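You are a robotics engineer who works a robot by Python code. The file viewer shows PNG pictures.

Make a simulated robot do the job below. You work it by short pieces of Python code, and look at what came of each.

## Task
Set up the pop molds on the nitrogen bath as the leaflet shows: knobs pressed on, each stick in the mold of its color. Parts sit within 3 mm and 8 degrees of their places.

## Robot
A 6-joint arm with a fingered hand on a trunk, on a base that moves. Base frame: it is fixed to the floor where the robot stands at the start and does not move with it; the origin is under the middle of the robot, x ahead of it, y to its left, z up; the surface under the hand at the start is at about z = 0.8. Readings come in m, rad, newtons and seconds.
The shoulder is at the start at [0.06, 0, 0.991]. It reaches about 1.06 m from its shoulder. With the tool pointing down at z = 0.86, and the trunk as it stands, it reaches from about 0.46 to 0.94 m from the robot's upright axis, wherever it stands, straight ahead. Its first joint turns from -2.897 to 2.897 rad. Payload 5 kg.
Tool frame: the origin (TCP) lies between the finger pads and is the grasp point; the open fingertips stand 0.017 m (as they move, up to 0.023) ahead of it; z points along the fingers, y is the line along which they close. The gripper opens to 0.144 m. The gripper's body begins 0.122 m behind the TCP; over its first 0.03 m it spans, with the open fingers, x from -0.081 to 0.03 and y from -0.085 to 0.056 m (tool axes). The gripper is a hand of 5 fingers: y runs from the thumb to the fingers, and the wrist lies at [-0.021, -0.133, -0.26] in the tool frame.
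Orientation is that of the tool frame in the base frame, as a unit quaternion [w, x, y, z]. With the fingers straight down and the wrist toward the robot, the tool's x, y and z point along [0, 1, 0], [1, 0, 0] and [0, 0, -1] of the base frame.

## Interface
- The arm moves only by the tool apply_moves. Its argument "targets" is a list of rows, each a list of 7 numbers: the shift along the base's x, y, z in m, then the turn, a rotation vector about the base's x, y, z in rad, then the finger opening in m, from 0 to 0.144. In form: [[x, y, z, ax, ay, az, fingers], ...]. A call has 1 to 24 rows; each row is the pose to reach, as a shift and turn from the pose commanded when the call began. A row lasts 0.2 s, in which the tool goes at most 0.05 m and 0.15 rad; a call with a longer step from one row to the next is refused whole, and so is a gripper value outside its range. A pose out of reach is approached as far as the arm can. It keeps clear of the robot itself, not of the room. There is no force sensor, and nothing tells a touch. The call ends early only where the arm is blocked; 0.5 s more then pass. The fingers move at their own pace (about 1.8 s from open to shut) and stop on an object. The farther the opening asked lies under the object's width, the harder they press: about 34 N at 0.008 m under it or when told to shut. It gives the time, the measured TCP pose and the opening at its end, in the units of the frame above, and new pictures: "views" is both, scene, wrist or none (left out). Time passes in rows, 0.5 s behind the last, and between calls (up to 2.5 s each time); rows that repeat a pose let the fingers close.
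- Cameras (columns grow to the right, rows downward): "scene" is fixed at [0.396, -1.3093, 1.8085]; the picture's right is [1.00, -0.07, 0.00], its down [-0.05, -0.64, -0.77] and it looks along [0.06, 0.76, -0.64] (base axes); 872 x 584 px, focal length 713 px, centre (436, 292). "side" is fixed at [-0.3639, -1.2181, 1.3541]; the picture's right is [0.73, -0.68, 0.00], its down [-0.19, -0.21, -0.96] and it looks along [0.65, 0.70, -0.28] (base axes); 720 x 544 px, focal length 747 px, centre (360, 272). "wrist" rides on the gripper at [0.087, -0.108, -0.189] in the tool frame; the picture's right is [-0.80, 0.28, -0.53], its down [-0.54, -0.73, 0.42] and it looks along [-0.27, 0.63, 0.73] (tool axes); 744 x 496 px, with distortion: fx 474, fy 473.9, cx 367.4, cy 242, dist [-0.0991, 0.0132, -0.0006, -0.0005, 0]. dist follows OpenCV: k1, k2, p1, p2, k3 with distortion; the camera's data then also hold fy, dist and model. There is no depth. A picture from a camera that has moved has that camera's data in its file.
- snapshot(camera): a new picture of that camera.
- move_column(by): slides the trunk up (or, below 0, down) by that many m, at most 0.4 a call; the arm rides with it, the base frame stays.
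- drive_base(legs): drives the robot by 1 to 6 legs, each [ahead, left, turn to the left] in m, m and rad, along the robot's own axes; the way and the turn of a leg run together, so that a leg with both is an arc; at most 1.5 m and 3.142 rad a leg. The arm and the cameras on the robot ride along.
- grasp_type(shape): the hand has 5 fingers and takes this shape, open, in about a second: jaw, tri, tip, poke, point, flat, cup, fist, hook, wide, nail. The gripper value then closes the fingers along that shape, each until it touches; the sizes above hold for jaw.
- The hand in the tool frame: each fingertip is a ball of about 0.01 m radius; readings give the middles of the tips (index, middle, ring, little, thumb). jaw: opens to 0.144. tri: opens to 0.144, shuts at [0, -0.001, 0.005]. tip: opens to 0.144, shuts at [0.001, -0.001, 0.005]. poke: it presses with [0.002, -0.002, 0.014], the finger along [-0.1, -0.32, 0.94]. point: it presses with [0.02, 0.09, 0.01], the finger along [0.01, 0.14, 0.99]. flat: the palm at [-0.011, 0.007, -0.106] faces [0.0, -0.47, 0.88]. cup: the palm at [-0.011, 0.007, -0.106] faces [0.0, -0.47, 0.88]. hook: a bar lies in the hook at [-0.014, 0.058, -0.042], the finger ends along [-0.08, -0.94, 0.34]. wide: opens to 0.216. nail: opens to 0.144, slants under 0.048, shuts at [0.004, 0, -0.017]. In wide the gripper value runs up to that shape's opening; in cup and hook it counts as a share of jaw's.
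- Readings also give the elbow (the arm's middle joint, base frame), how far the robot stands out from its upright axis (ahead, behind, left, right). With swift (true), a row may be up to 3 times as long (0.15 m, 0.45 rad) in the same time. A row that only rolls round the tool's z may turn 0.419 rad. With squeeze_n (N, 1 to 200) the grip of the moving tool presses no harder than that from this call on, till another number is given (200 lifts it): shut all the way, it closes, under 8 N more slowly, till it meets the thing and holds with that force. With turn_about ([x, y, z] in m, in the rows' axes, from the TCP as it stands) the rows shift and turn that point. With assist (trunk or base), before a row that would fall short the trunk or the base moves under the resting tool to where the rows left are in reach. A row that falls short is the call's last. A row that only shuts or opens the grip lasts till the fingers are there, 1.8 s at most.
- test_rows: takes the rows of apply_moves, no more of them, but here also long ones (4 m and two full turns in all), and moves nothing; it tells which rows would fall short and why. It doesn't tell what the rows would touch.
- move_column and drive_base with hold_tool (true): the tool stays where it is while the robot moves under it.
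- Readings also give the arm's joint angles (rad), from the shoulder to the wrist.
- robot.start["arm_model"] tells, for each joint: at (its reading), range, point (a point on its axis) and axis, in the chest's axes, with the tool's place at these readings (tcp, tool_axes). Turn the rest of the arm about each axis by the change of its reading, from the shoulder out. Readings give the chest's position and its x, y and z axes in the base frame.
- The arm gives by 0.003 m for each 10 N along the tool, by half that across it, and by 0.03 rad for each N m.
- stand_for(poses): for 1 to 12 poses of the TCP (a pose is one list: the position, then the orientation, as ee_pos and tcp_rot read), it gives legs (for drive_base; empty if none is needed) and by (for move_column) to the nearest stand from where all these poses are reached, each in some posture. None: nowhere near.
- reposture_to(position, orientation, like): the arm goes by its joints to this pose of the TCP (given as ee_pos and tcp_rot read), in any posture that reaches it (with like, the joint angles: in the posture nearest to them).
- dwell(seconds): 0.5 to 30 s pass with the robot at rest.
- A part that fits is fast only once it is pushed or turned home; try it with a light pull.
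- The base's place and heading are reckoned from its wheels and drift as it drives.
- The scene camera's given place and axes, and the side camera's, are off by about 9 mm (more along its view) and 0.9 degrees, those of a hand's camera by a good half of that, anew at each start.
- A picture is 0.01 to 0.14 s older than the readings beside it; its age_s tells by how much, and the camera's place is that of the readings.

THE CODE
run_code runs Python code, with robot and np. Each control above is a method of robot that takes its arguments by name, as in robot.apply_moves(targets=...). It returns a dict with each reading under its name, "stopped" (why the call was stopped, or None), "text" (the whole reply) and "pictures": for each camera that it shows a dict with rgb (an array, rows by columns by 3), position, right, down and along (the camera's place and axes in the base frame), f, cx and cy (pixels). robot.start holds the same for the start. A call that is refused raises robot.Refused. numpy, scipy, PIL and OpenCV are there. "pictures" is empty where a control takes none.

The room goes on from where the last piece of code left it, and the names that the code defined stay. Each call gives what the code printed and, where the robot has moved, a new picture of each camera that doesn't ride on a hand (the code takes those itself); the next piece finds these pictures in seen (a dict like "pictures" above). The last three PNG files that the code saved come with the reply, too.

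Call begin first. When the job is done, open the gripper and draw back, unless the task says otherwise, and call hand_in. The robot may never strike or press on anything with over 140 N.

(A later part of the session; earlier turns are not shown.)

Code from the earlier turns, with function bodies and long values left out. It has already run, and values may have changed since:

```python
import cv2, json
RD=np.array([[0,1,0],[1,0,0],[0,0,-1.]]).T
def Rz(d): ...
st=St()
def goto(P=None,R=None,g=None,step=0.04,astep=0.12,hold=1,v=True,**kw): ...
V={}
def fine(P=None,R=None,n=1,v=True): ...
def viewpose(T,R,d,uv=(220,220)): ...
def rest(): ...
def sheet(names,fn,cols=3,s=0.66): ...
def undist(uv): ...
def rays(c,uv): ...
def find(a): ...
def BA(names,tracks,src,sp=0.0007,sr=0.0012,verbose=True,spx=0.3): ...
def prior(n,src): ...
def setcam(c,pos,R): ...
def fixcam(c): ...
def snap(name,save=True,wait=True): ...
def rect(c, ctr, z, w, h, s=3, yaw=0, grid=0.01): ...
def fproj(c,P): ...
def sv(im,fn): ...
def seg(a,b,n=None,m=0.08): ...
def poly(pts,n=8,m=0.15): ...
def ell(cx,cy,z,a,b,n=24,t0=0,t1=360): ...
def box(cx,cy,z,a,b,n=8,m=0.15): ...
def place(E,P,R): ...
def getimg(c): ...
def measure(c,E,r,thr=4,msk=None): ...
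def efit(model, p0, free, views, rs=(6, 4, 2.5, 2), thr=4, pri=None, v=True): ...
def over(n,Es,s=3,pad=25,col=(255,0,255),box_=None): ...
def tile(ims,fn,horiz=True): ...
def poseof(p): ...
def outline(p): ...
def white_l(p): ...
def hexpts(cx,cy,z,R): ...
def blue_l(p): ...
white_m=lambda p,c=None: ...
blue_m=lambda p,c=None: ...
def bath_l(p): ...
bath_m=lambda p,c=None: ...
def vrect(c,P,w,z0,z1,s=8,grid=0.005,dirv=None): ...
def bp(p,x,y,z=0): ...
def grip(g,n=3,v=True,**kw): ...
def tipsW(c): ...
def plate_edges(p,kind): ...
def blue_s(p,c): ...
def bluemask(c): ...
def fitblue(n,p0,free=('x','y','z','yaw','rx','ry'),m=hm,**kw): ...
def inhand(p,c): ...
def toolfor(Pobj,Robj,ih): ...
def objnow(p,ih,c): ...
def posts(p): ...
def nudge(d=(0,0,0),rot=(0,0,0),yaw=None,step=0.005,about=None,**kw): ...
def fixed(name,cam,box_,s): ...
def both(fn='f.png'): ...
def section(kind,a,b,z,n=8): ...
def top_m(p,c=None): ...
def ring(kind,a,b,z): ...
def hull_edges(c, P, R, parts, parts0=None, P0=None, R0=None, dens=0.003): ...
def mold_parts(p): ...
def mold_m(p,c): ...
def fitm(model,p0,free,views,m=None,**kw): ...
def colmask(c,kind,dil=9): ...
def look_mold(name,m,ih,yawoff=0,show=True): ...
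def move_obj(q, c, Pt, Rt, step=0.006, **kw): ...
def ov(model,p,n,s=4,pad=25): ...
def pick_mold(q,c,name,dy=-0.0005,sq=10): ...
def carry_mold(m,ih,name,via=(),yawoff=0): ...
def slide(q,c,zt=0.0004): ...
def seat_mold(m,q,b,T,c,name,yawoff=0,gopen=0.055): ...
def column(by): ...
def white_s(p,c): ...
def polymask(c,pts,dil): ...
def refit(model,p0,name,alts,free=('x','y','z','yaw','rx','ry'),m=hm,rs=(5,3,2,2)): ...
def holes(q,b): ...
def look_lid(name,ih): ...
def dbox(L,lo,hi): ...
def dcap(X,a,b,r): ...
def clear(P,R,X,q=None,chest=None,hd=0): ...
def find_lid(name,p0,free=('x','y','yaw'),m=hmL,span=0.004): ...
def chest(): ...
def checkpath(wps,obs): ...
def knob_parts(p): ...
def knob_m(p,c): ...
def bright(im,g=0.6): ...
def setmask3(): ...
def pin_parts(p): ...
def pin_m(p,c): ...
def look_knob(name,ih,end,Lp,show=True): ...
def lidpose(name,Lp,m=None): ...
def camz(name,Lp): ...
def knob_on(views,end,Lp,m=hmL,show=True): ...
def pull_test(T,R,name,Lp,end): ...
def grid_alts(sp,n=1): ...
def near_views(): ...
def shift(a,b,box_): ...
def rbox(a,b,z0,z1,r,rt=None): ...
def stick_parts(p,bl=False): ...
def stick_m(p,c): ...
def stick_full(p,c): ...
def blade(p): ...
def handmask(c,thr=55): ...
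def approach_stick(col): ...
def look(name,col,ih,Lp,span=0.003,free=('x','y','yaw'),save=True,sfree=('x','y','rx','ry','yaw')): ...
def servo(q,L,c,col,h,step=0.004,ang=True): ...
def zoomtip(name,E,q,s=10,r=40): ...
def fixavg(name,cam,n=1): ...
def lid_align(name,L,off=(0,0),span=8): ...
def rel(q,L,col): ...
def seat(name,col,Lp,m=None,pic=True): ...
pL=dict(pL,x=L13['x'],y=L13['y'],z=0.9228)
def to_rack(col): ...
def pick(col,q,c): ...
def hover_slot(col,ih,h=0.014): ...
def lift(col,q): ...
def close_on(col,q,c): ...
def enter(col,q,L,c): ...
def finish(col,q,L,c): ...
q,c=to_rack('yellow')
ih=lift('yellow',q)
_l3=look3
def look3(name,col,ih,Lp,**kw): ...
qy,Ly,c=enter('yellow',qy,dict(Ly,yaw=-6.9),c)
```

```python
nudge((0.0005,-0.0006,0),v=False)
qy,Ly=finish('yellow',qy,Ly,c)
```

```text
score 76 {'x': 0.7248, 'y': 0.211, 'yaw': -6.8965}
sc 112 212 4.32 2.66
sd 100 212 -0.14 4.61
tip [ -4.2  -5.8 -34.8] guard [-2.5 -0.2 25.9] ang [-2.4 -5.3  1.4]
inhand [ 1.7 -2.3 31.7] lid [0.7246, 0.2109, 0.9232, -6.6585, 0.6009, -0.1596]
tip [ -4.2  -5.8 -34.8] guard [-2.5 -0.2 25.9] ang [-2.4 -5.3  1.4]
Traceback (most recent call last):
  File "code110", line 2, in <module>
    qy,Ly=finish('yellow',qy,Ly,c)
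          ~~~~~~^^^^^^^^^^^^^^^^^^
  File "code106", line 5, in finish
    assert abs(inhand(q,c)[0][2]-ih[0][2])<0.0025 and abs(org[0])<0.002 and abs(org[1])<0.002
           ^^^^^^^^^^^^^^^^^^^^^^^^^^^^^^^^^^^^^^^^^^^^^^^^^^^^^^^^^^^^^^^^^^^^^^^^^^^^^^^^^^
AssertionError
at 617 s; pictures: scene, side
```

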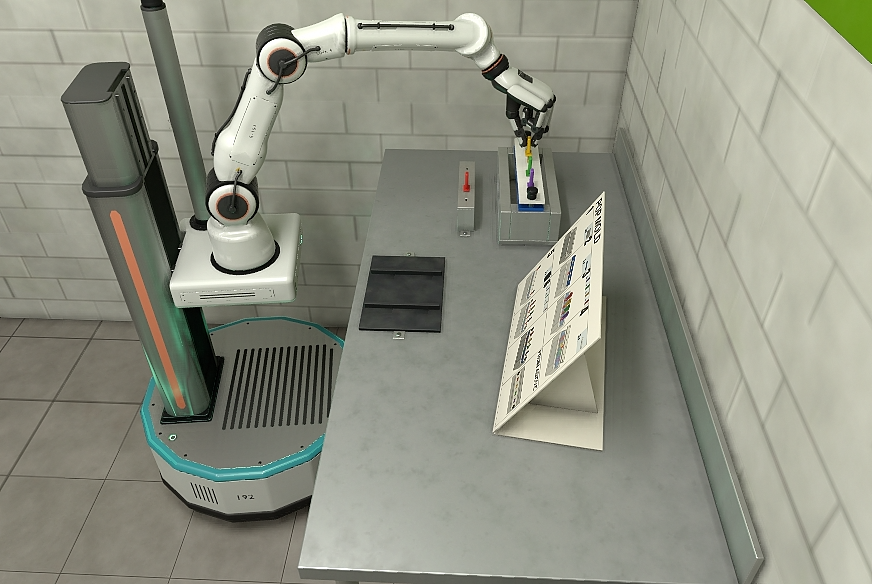

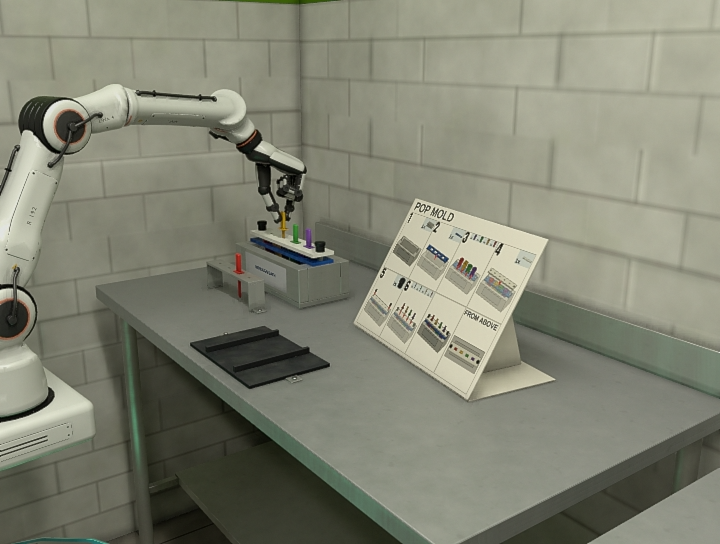

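```python
def crop(name,b=(255,305,405,415),s=6):
    return cv2.resize(V[name]['rgb'][b[1]:b[3],b[0]:b[2]],None,fx=s,fy=s,interpolation=cv2.INTER_CUBIC)
tile([crop('yellow7'),crop('yellow8')],'a.png')
ihy=inhand(qy,V['yellow7'])
q8,L8,c=look3('y8','yellow',ihy,Ly,tipvis=False,zfree=False)
```

```text
score 74 {'x': 0.7248, 'y': 0.211, 'yaw': -6.8979}
sc 108 212 4.33 2.69
sd 103 212 -0.26 4.58
tip [ -2.3  -4.8 -36.7] guard [-2.  -0.6 24.1] ang [-3.7 -3.9 -0. ]
inhand [ 1.3 -1.9 33.5] lid [0.7246, 0.2109, 0.9232, -6.6478, 0.6275, -0.1582]
at 618 s; pictures: scene, side, a.png, b.png
```

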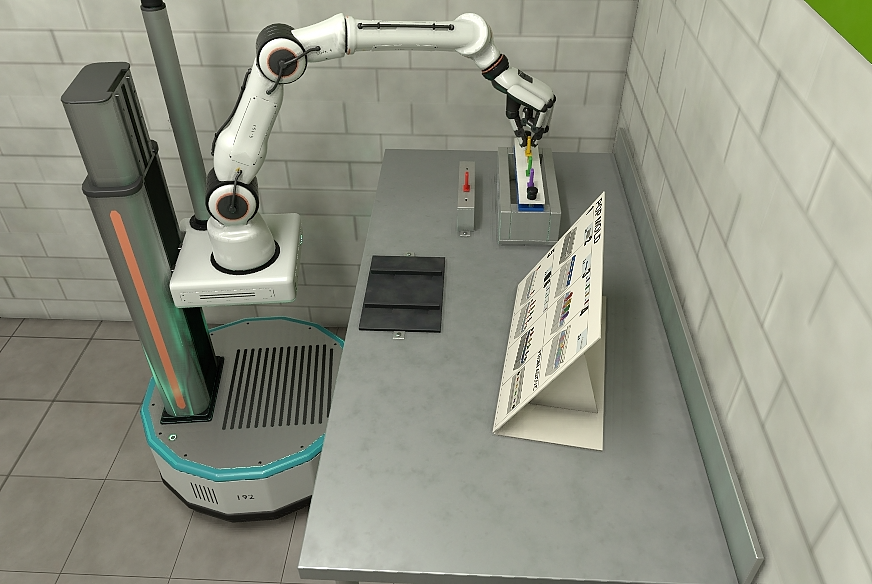

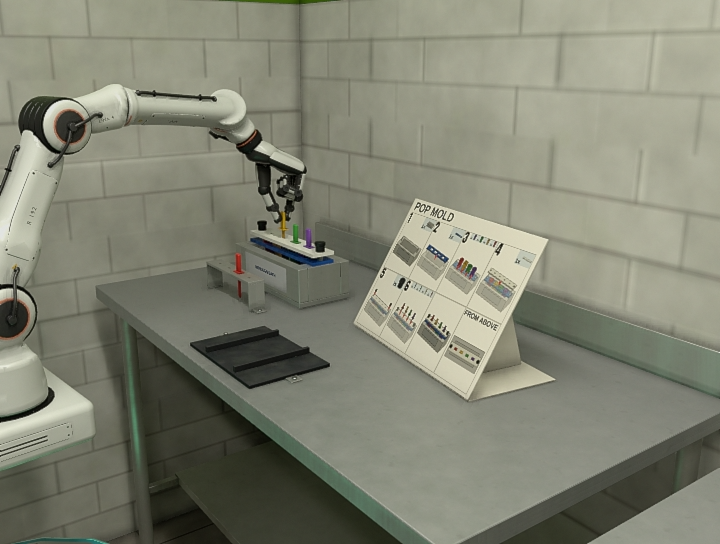

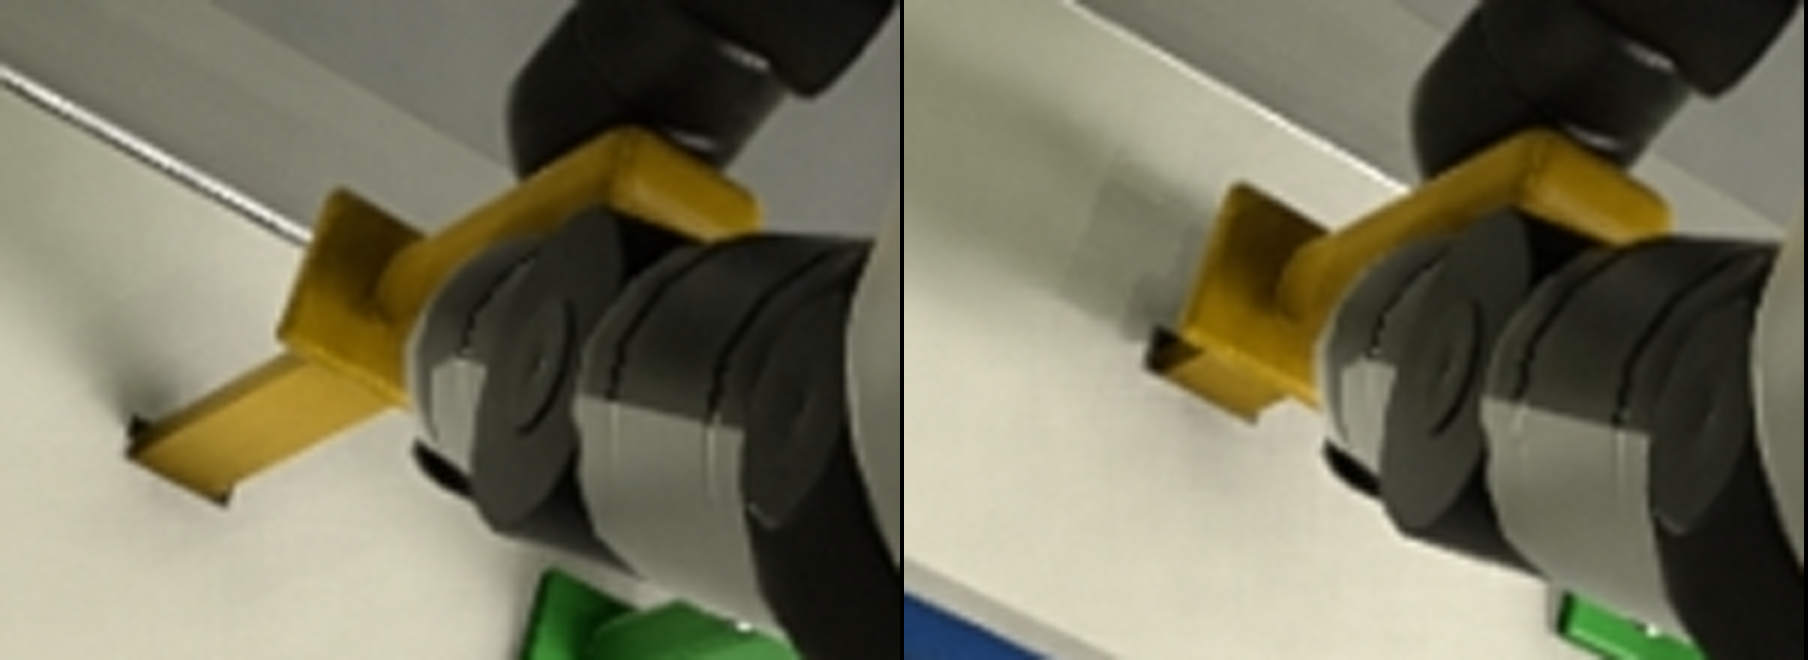

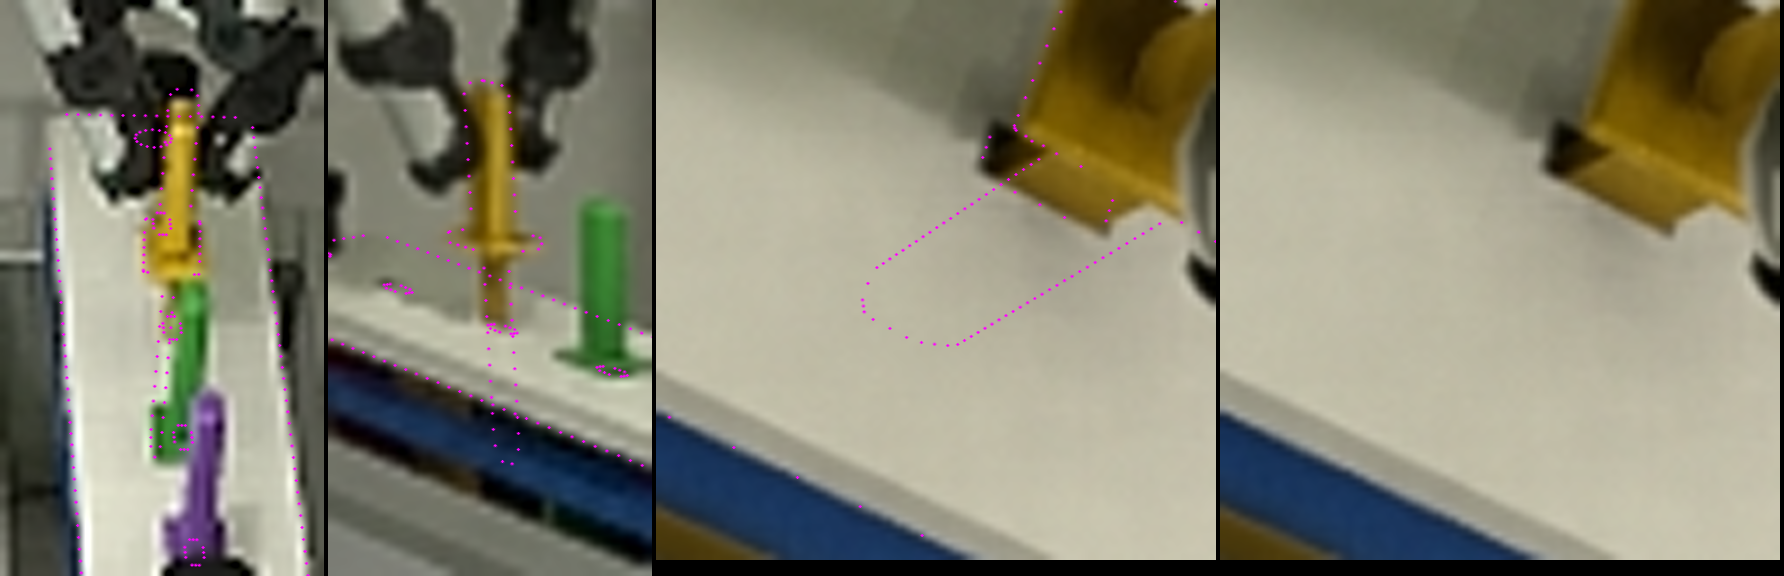

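```python
def finish2(col,q,ih,d=(0,0)):
    c=snap(col+'9',False);h=objnow(q,ih,c)['z']-0.9228;print('guard over lid',h)
    nudge((d[0],d[1],-0.001),v=False,hold=0)
    nudge((0,0,-(h-0.006)),step=0.004,v=False)
    c=snap(col+'9',False);qn=objnow(q,ih,c);h=qn['z']-0.9228;print('guard over lid',h)
    nudge((0,0,-np.clip(h-0.0003,0,0.007)),step=0.0015,v=False)
    grip(0.028,n=4,v=False);c=snap(col+'a',False)
    q,L,a1=seat(col+'a',col,dict(pL))
    goto(st.P+[0,0,0.035],step=0.008,v=False);c=snap(col+'b',False)
    q,L,a2=seat(col+'b',col,L);tile([a1,a2],'b.png');return q,L
qy,Ly=finish2('yellow',qy,ihy,(0.001,0.0007))
```

```text
guard over lid 0.024820699814711467
guard over lid 0.004958052348888353
score 94 {'x': 0.7242, 'y': 0.2102, 'yaw': -6.8902}
tip [ -0.5   0.4 -61. ] guard [-0.4  0.4  0. ] ang [ 0.7 -0.1  0.1]
tip [  0.7  -0.6 -62.2] guard [ 0.4 -0.1 -1.2] ang [ 0.7 -0.5 -0.3]
score 83 {'x': 0.7249, 'y': 0.2108, 'yaw': -6.9674}
tip [ -0.8   0.2 -61. ] guard [-0.6  0.3  0. ] ang [-0.9 -0.1  0.1]
tip [ -0.8   0.2 -61.6] guard [-0.4  0.1 -0.6] ang [-0.9  0.1  0.4]
at 628 s; pictures: scene, side, b.png
```

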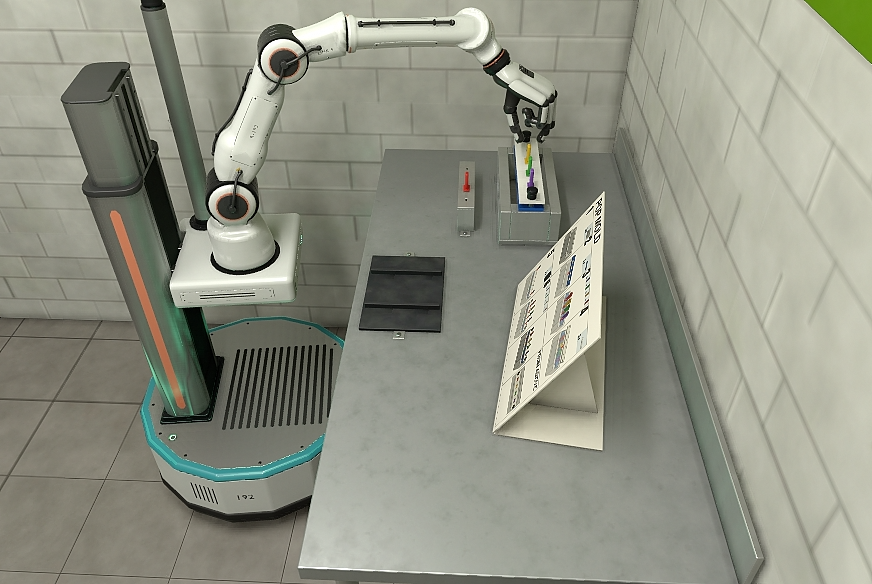

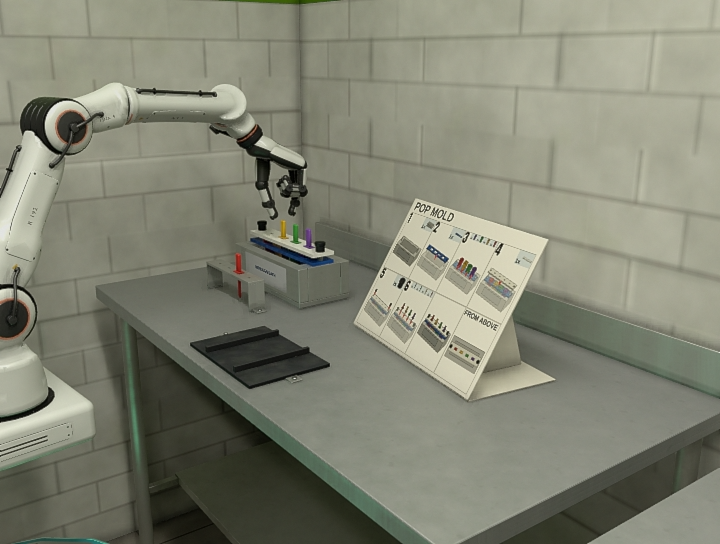

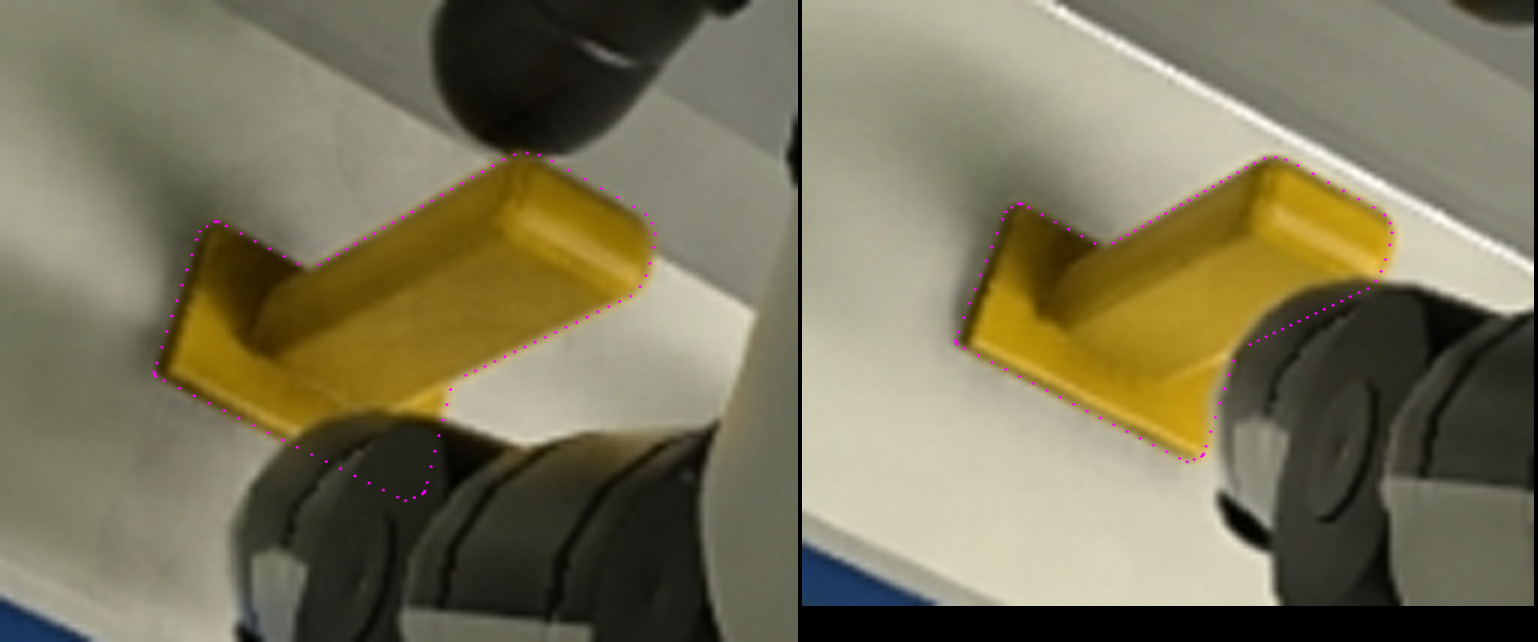

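```python
q,c=to_rack('red')
```

```text
{'x': 0.5733, 'y': 0.2112} n 72 med 0.18
{'x': 0.5735, 'y': 0.2117} n 70 med 0.23
[-0.0003 -0.0004  0.038 ] [-0.0003, 0.0241, 0.0063] [0.0001, -0.0258, 0.0057]
at 635 s; pictures: scene, side, a.png
```

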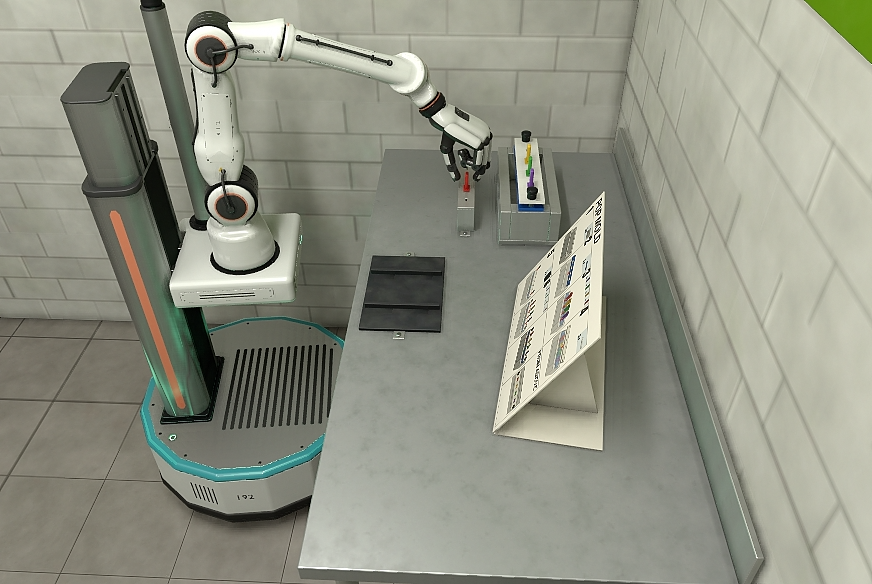

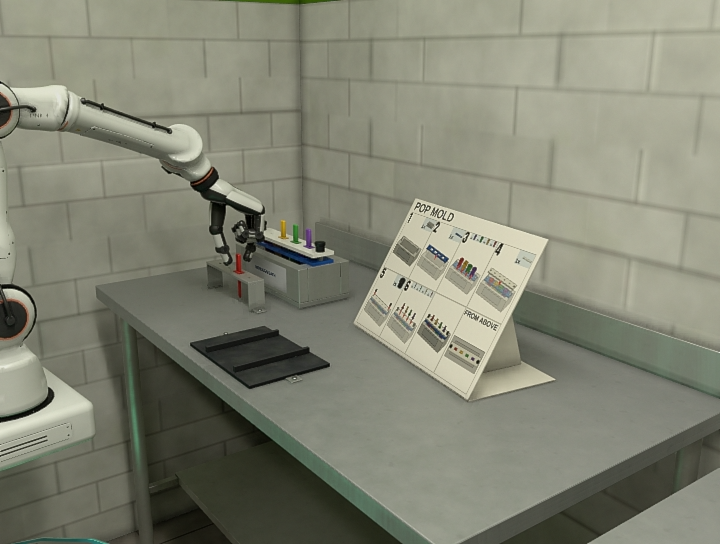

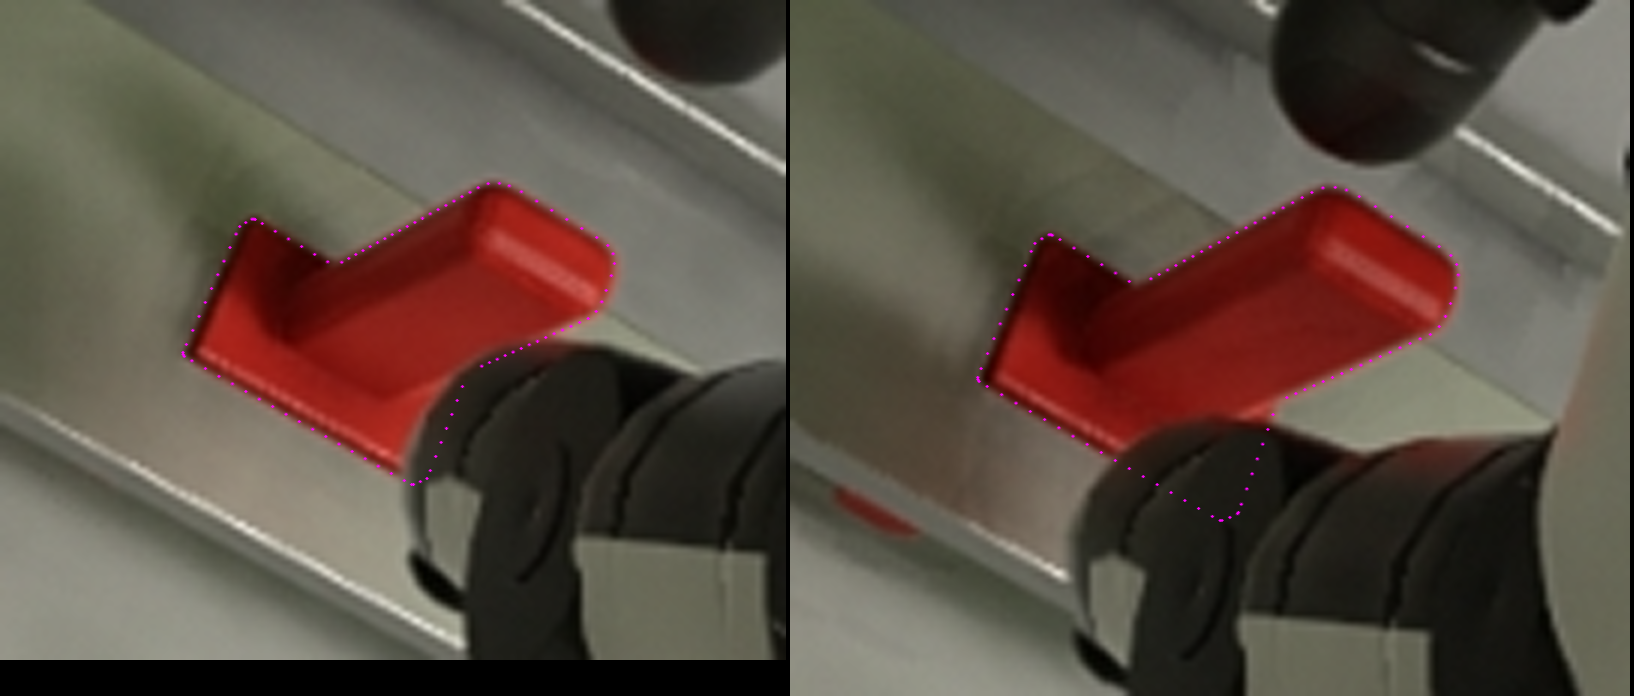

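```python
close_on('red',q,c);ih=lift('red',q)
assert abs(ih[0][1])<0.006 and abs(ih[0][0])<0.004
hover_slot('red',ih)
qr,Lr,c=look3('r5','red',ih,pL,span=0.002)
```

```text
grip 0.0 -> 0.0002 [[0.002, 0.0111, 0.0071], [-0.0116, -0.0046, -0.082], [-0.0353, -0.009, -0.0922], [-0.0524, -0.0078, -0.0985], [-0.0002, -0.0123, 0.0051]]
gap 0.0234 0.0002
{'x': 0.5731, 'y': 0.2123} n 27 med 0.4
[ 0.0005 -0.0014  0.036 ]
{'x': 0.5723, 'y': 0.212, 'rx': 0.954, 'ry': 1.047, 'yaw': -2.5775} n 82 med 0.1
[ 0.0013 -0.0016  0.035 ]
score 81 {'x': 0.7252, 'y': 0.2101, 'yaw': -6.822}
sc 105 212 4.27 3.39
sd 111 212 -0.62 4.83
tip [ 1.2 -0.8 12.4] guard [ 0.7 -0.6 73.4] ang [-2.5 -0.2 -0.5]
inhand [ 0.8 -2.8 34.7] lid [0.7248, 0.2103, 0.924, -6.8702, -0.0496, -0.1436]
at 651 s; pictures: scene, side, a.png, b.png
```

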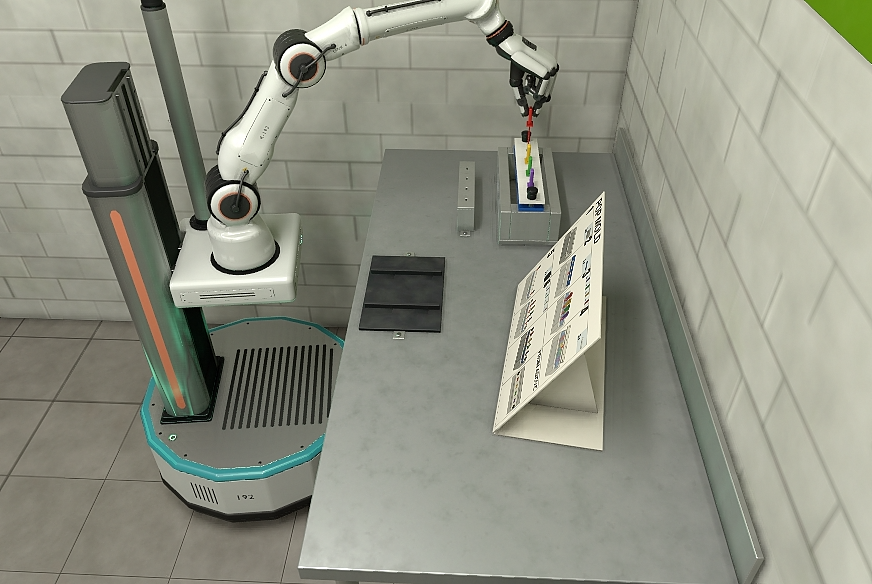

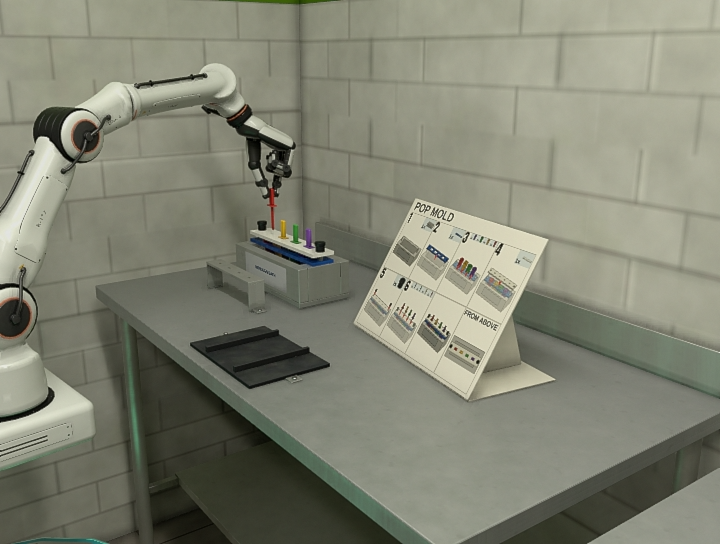

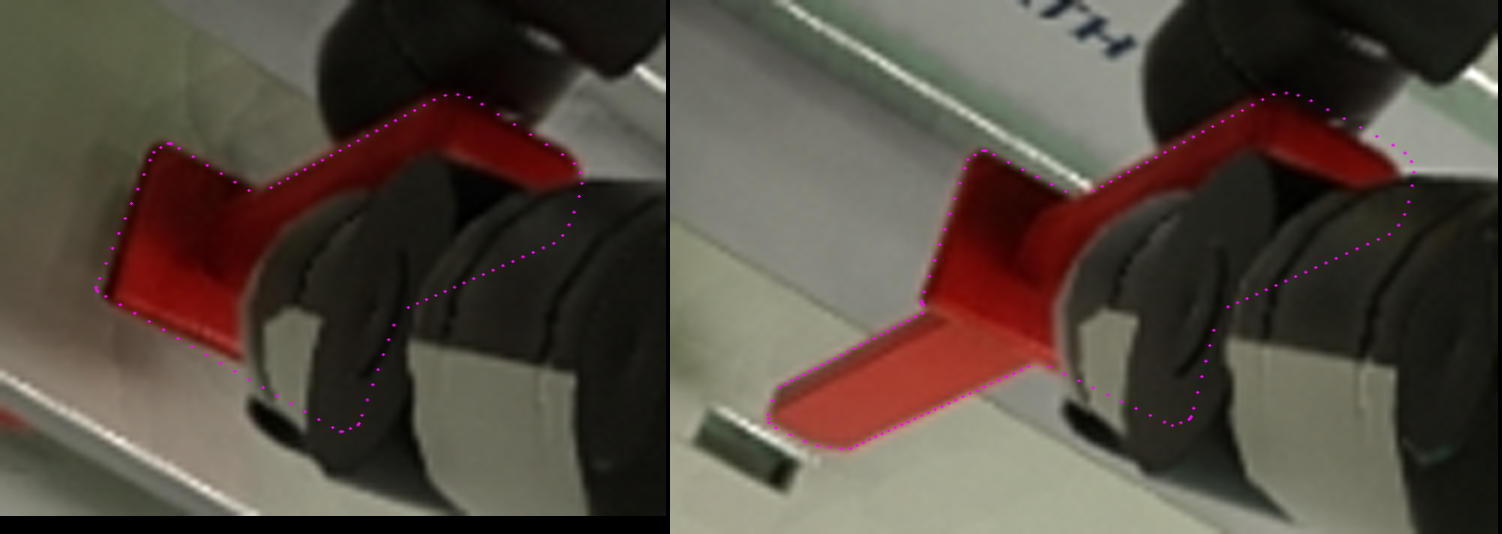

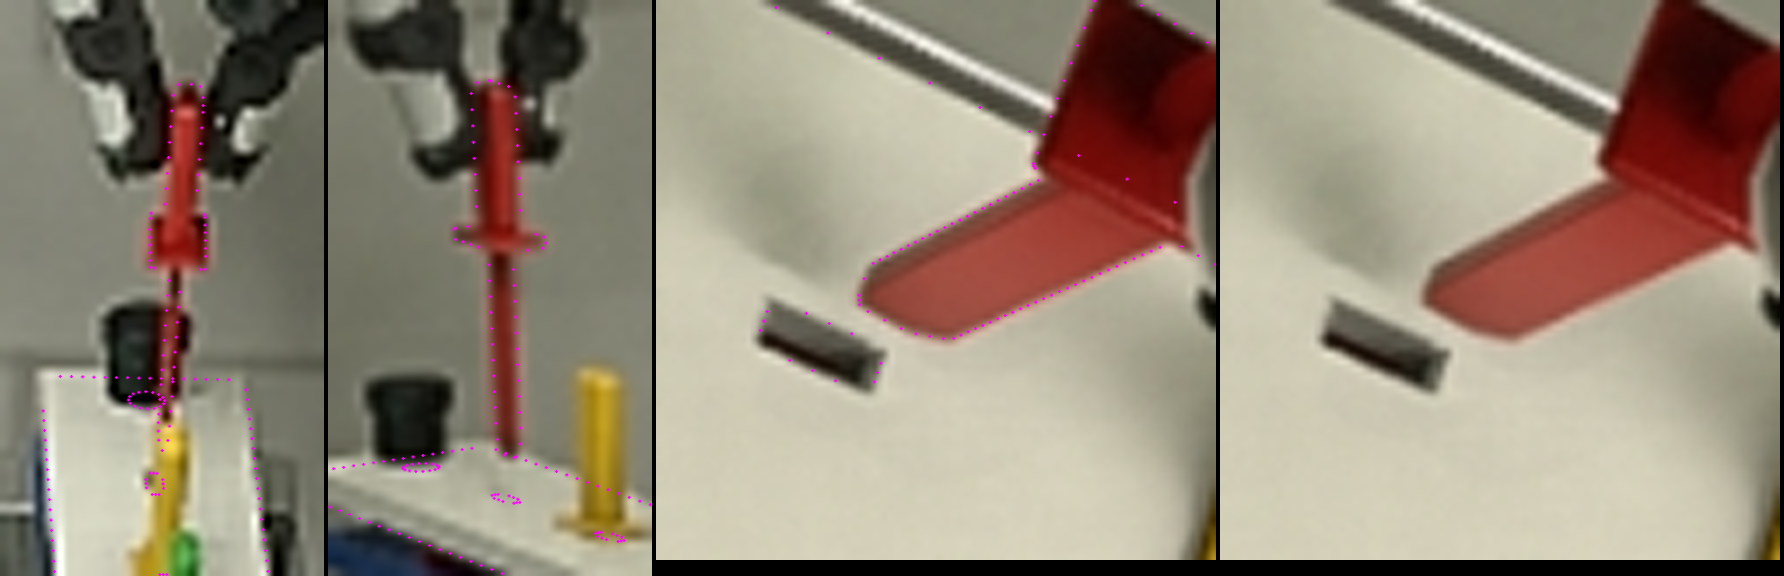

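```python
qr,Lr,c=enter('red',qr,Lr,c)
```

```text
score 74 {'x': 0.7247, 'y': 0.2103, 'yaw': -6.7989}
sc 106 212 4.44 3.24
sd 104 212 -0.59 4.47
tip [-1.3 -0.2  4.6] guard [-1.1 -0.3 65.6] ang [-0.8  0.1  0.2]
inhand [ 0.7 -2.8 35.2] lid [0.7245, 0.2103, 0.9232, -6.8444, -0.0684, -0.1606]
tip [-1.3 -0.2  4.6] guard [-1.1 -0.3 65.6] ang [-0.8  0.1  0.2]
score 74 {'x': 0.7246, 'y': 0.2107, 'yaw': -6.7519}
sc 111 212 4.49 3.23
sd 110 212 -0.37 4.58
tip [-0.  -0.3  2.5] guard [-0.  -0.2 63.5] ang [-1. -0. -0.]
inhand [ 0.8 -3.  34.9] lid [0.7244, 0.2108, 0.9234, -6.7839, 0.012, -0.148]
tip [-0.  -0.3  2.5] guard [-0.  -0.2 63.5] ang [-1. -0. -0.]
score 69 {'x': 0.7249, 'y': 0.2107, 'yaw': -6.8776}
sc 108 212 4.32 3.06
sd 111 212 -0.62 4.4
tip [-0.2  0.2 -6.1] guard [ 0.4 -0.1 54.9] ang [-1.3  0.3  0.5]
inhand [ 1.  -3.2 35.3] lid [0.7248, 0.2108, 0.923, -6.869, 0.0818, -0.1707]
at 657 s; pictures: scene, side, b.png
```

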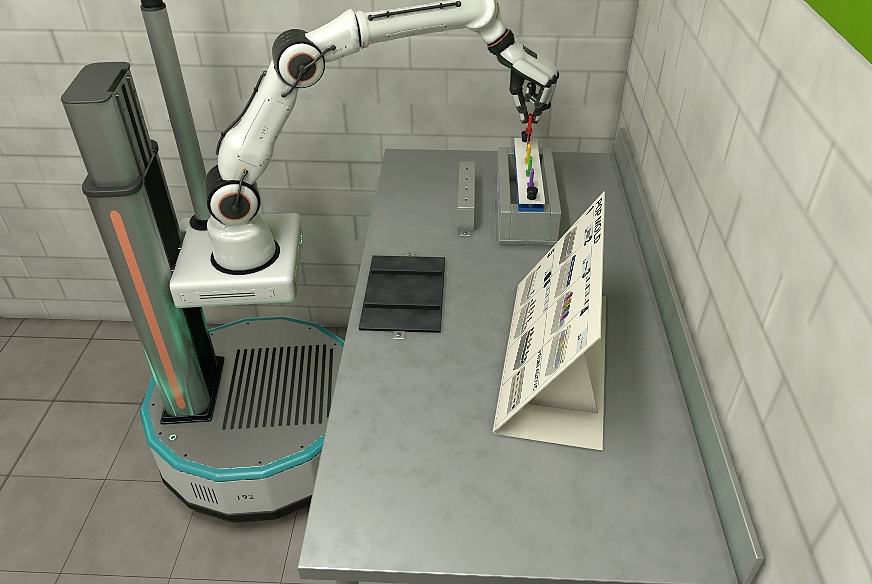

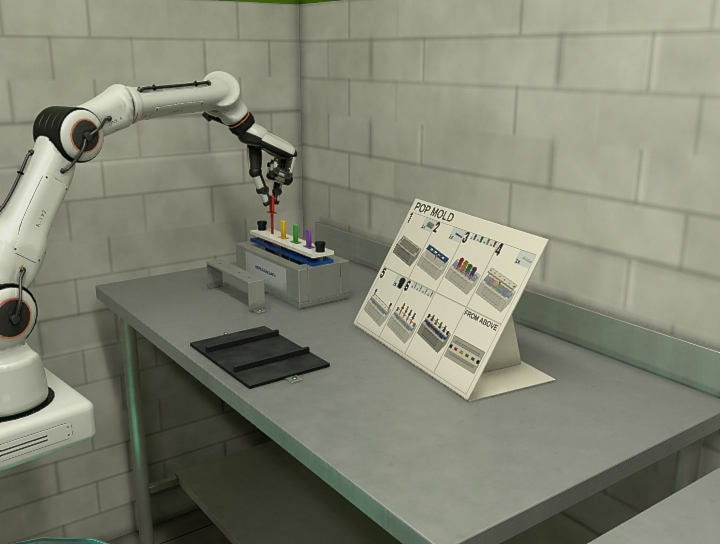

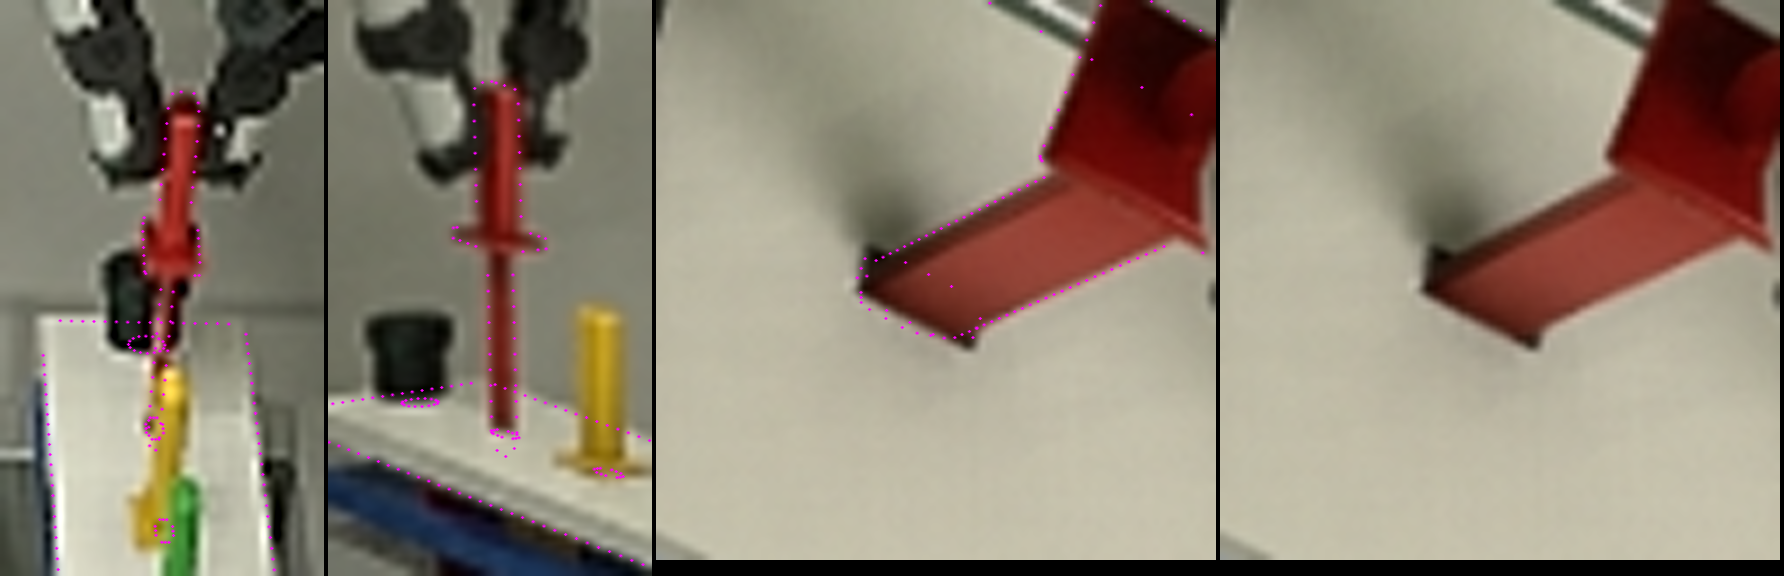

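```python
ihr=inhand(qr,c)
qr,Lr=finish('red',qr,Lr,c)
```

```text
score 57 {'x': 0.7243, 'y': 0.2112, 'yaw': -6.8504}
sc 106 212 4.63 3.34
sd 110 212 -0.22 4.46
tip [ -0.2   0.6 -36.1] guard [-0.8 -0.  24.9] ang [-0.5  0.6 -0.6]
inhand [ 1. -3. 35.] lid [0.7242, 0.2113, 0.9231, -6.846, 0.0265, -0.1696]
tip [ -0.2   0.6 -36.1] guard [-0.8 -0.  24.9] ang [-0.5  0.6 -0.6]
guard over lid 0.0052234294227506695
score 72 {'x': 0.7252, 'y': 0.2106, 'yaw': -6.825}
tip [ -0.5  -0.4 -61. ] guard [-0.3 -0.3  0. ] ang [-0.3 -0.1  0.1]
tip [ -0.2  -0.9 -59. ] guard [-1.   0.2  2. ] ang [ 0.7 -1.  -0.7]
score 62 {'x': 0.7255, 'y': 0.2113, 'yaw': -6.8418}
tip [ -0.6  -0.1 -61. ] guard [-0.4 -0.   0. ] ang [-0.3 -0.1  0.1]
tip [ -0.2  -0.6 -61.6] guard [-0.2 -0.3 -0.6] ang [-0.4 -0.3 -0. ]
at 668 s; pictures: scene, side, b.png
```

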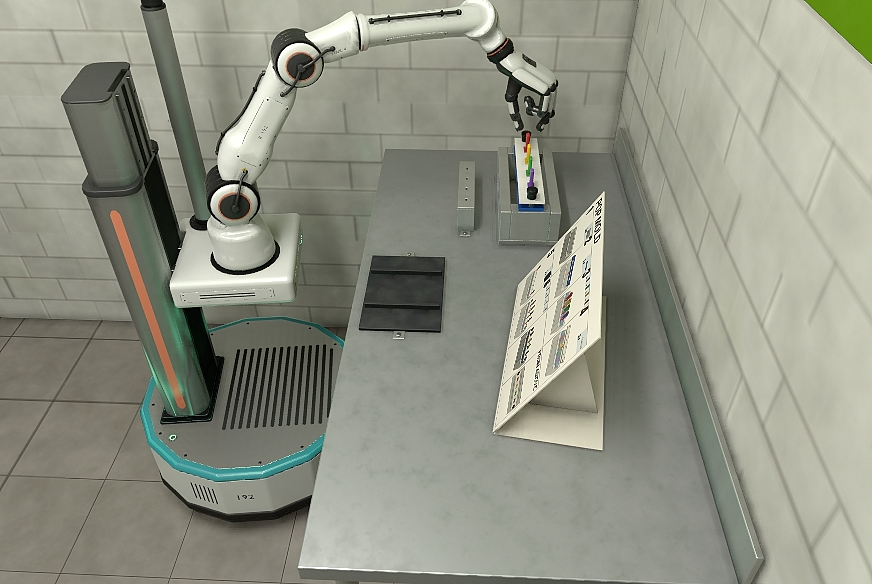

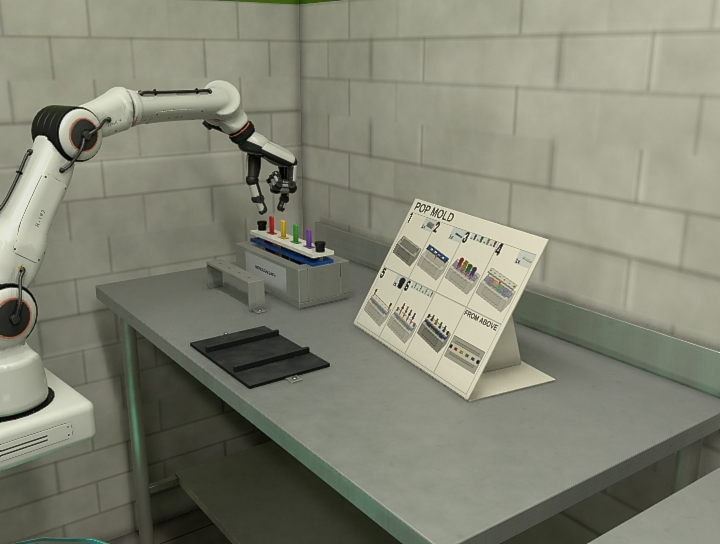

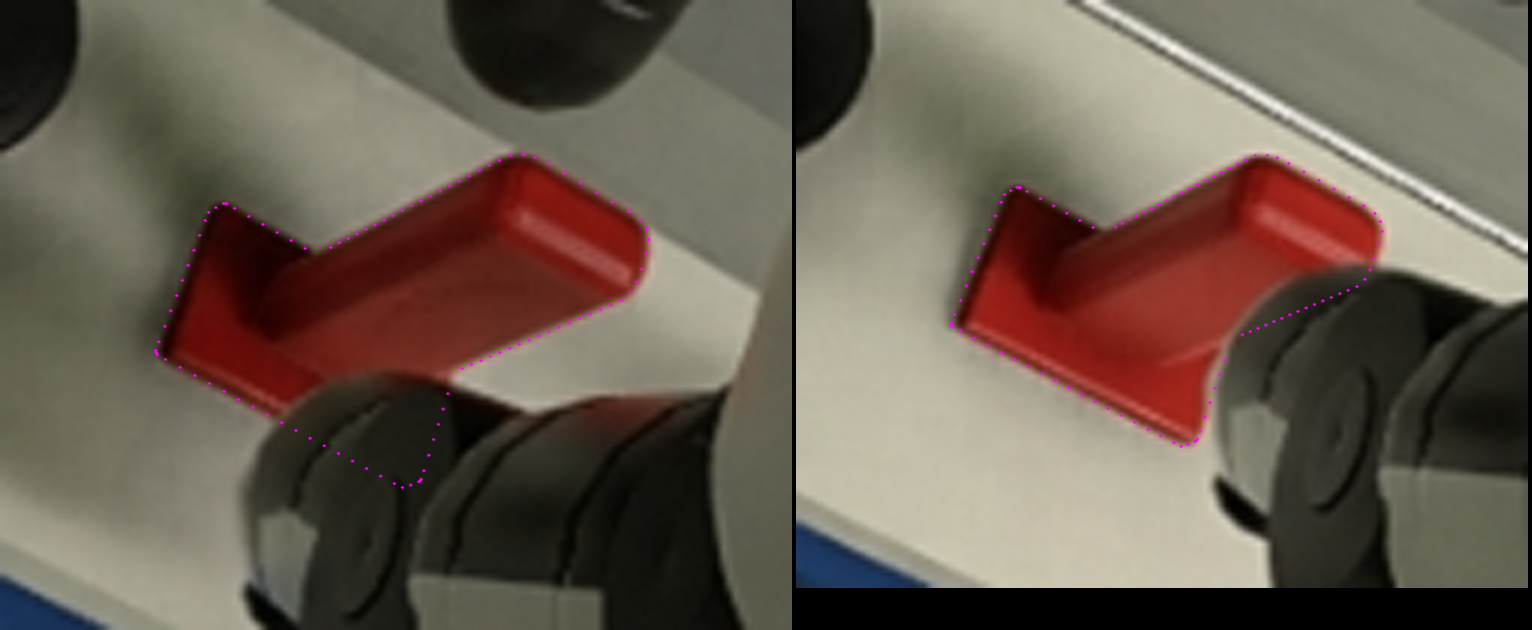

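```python
goto((st.P[0],st.P[1],1.03),step=0.015,v=False,hold=0)
goto((0.60,0.26,1.03),Rz(-6.9)@RD,step=0.03,v=False,hold=0)
goto((0.585,0.07,1.00),step=0.03,v=False);c=snap('f1',True)
goto((0.555,0.07,0.93),step=0.02,v=False);c=snap('f2',True)
```

```text
at 678 s; pictures: scene, side, f1.png, f2.png
```

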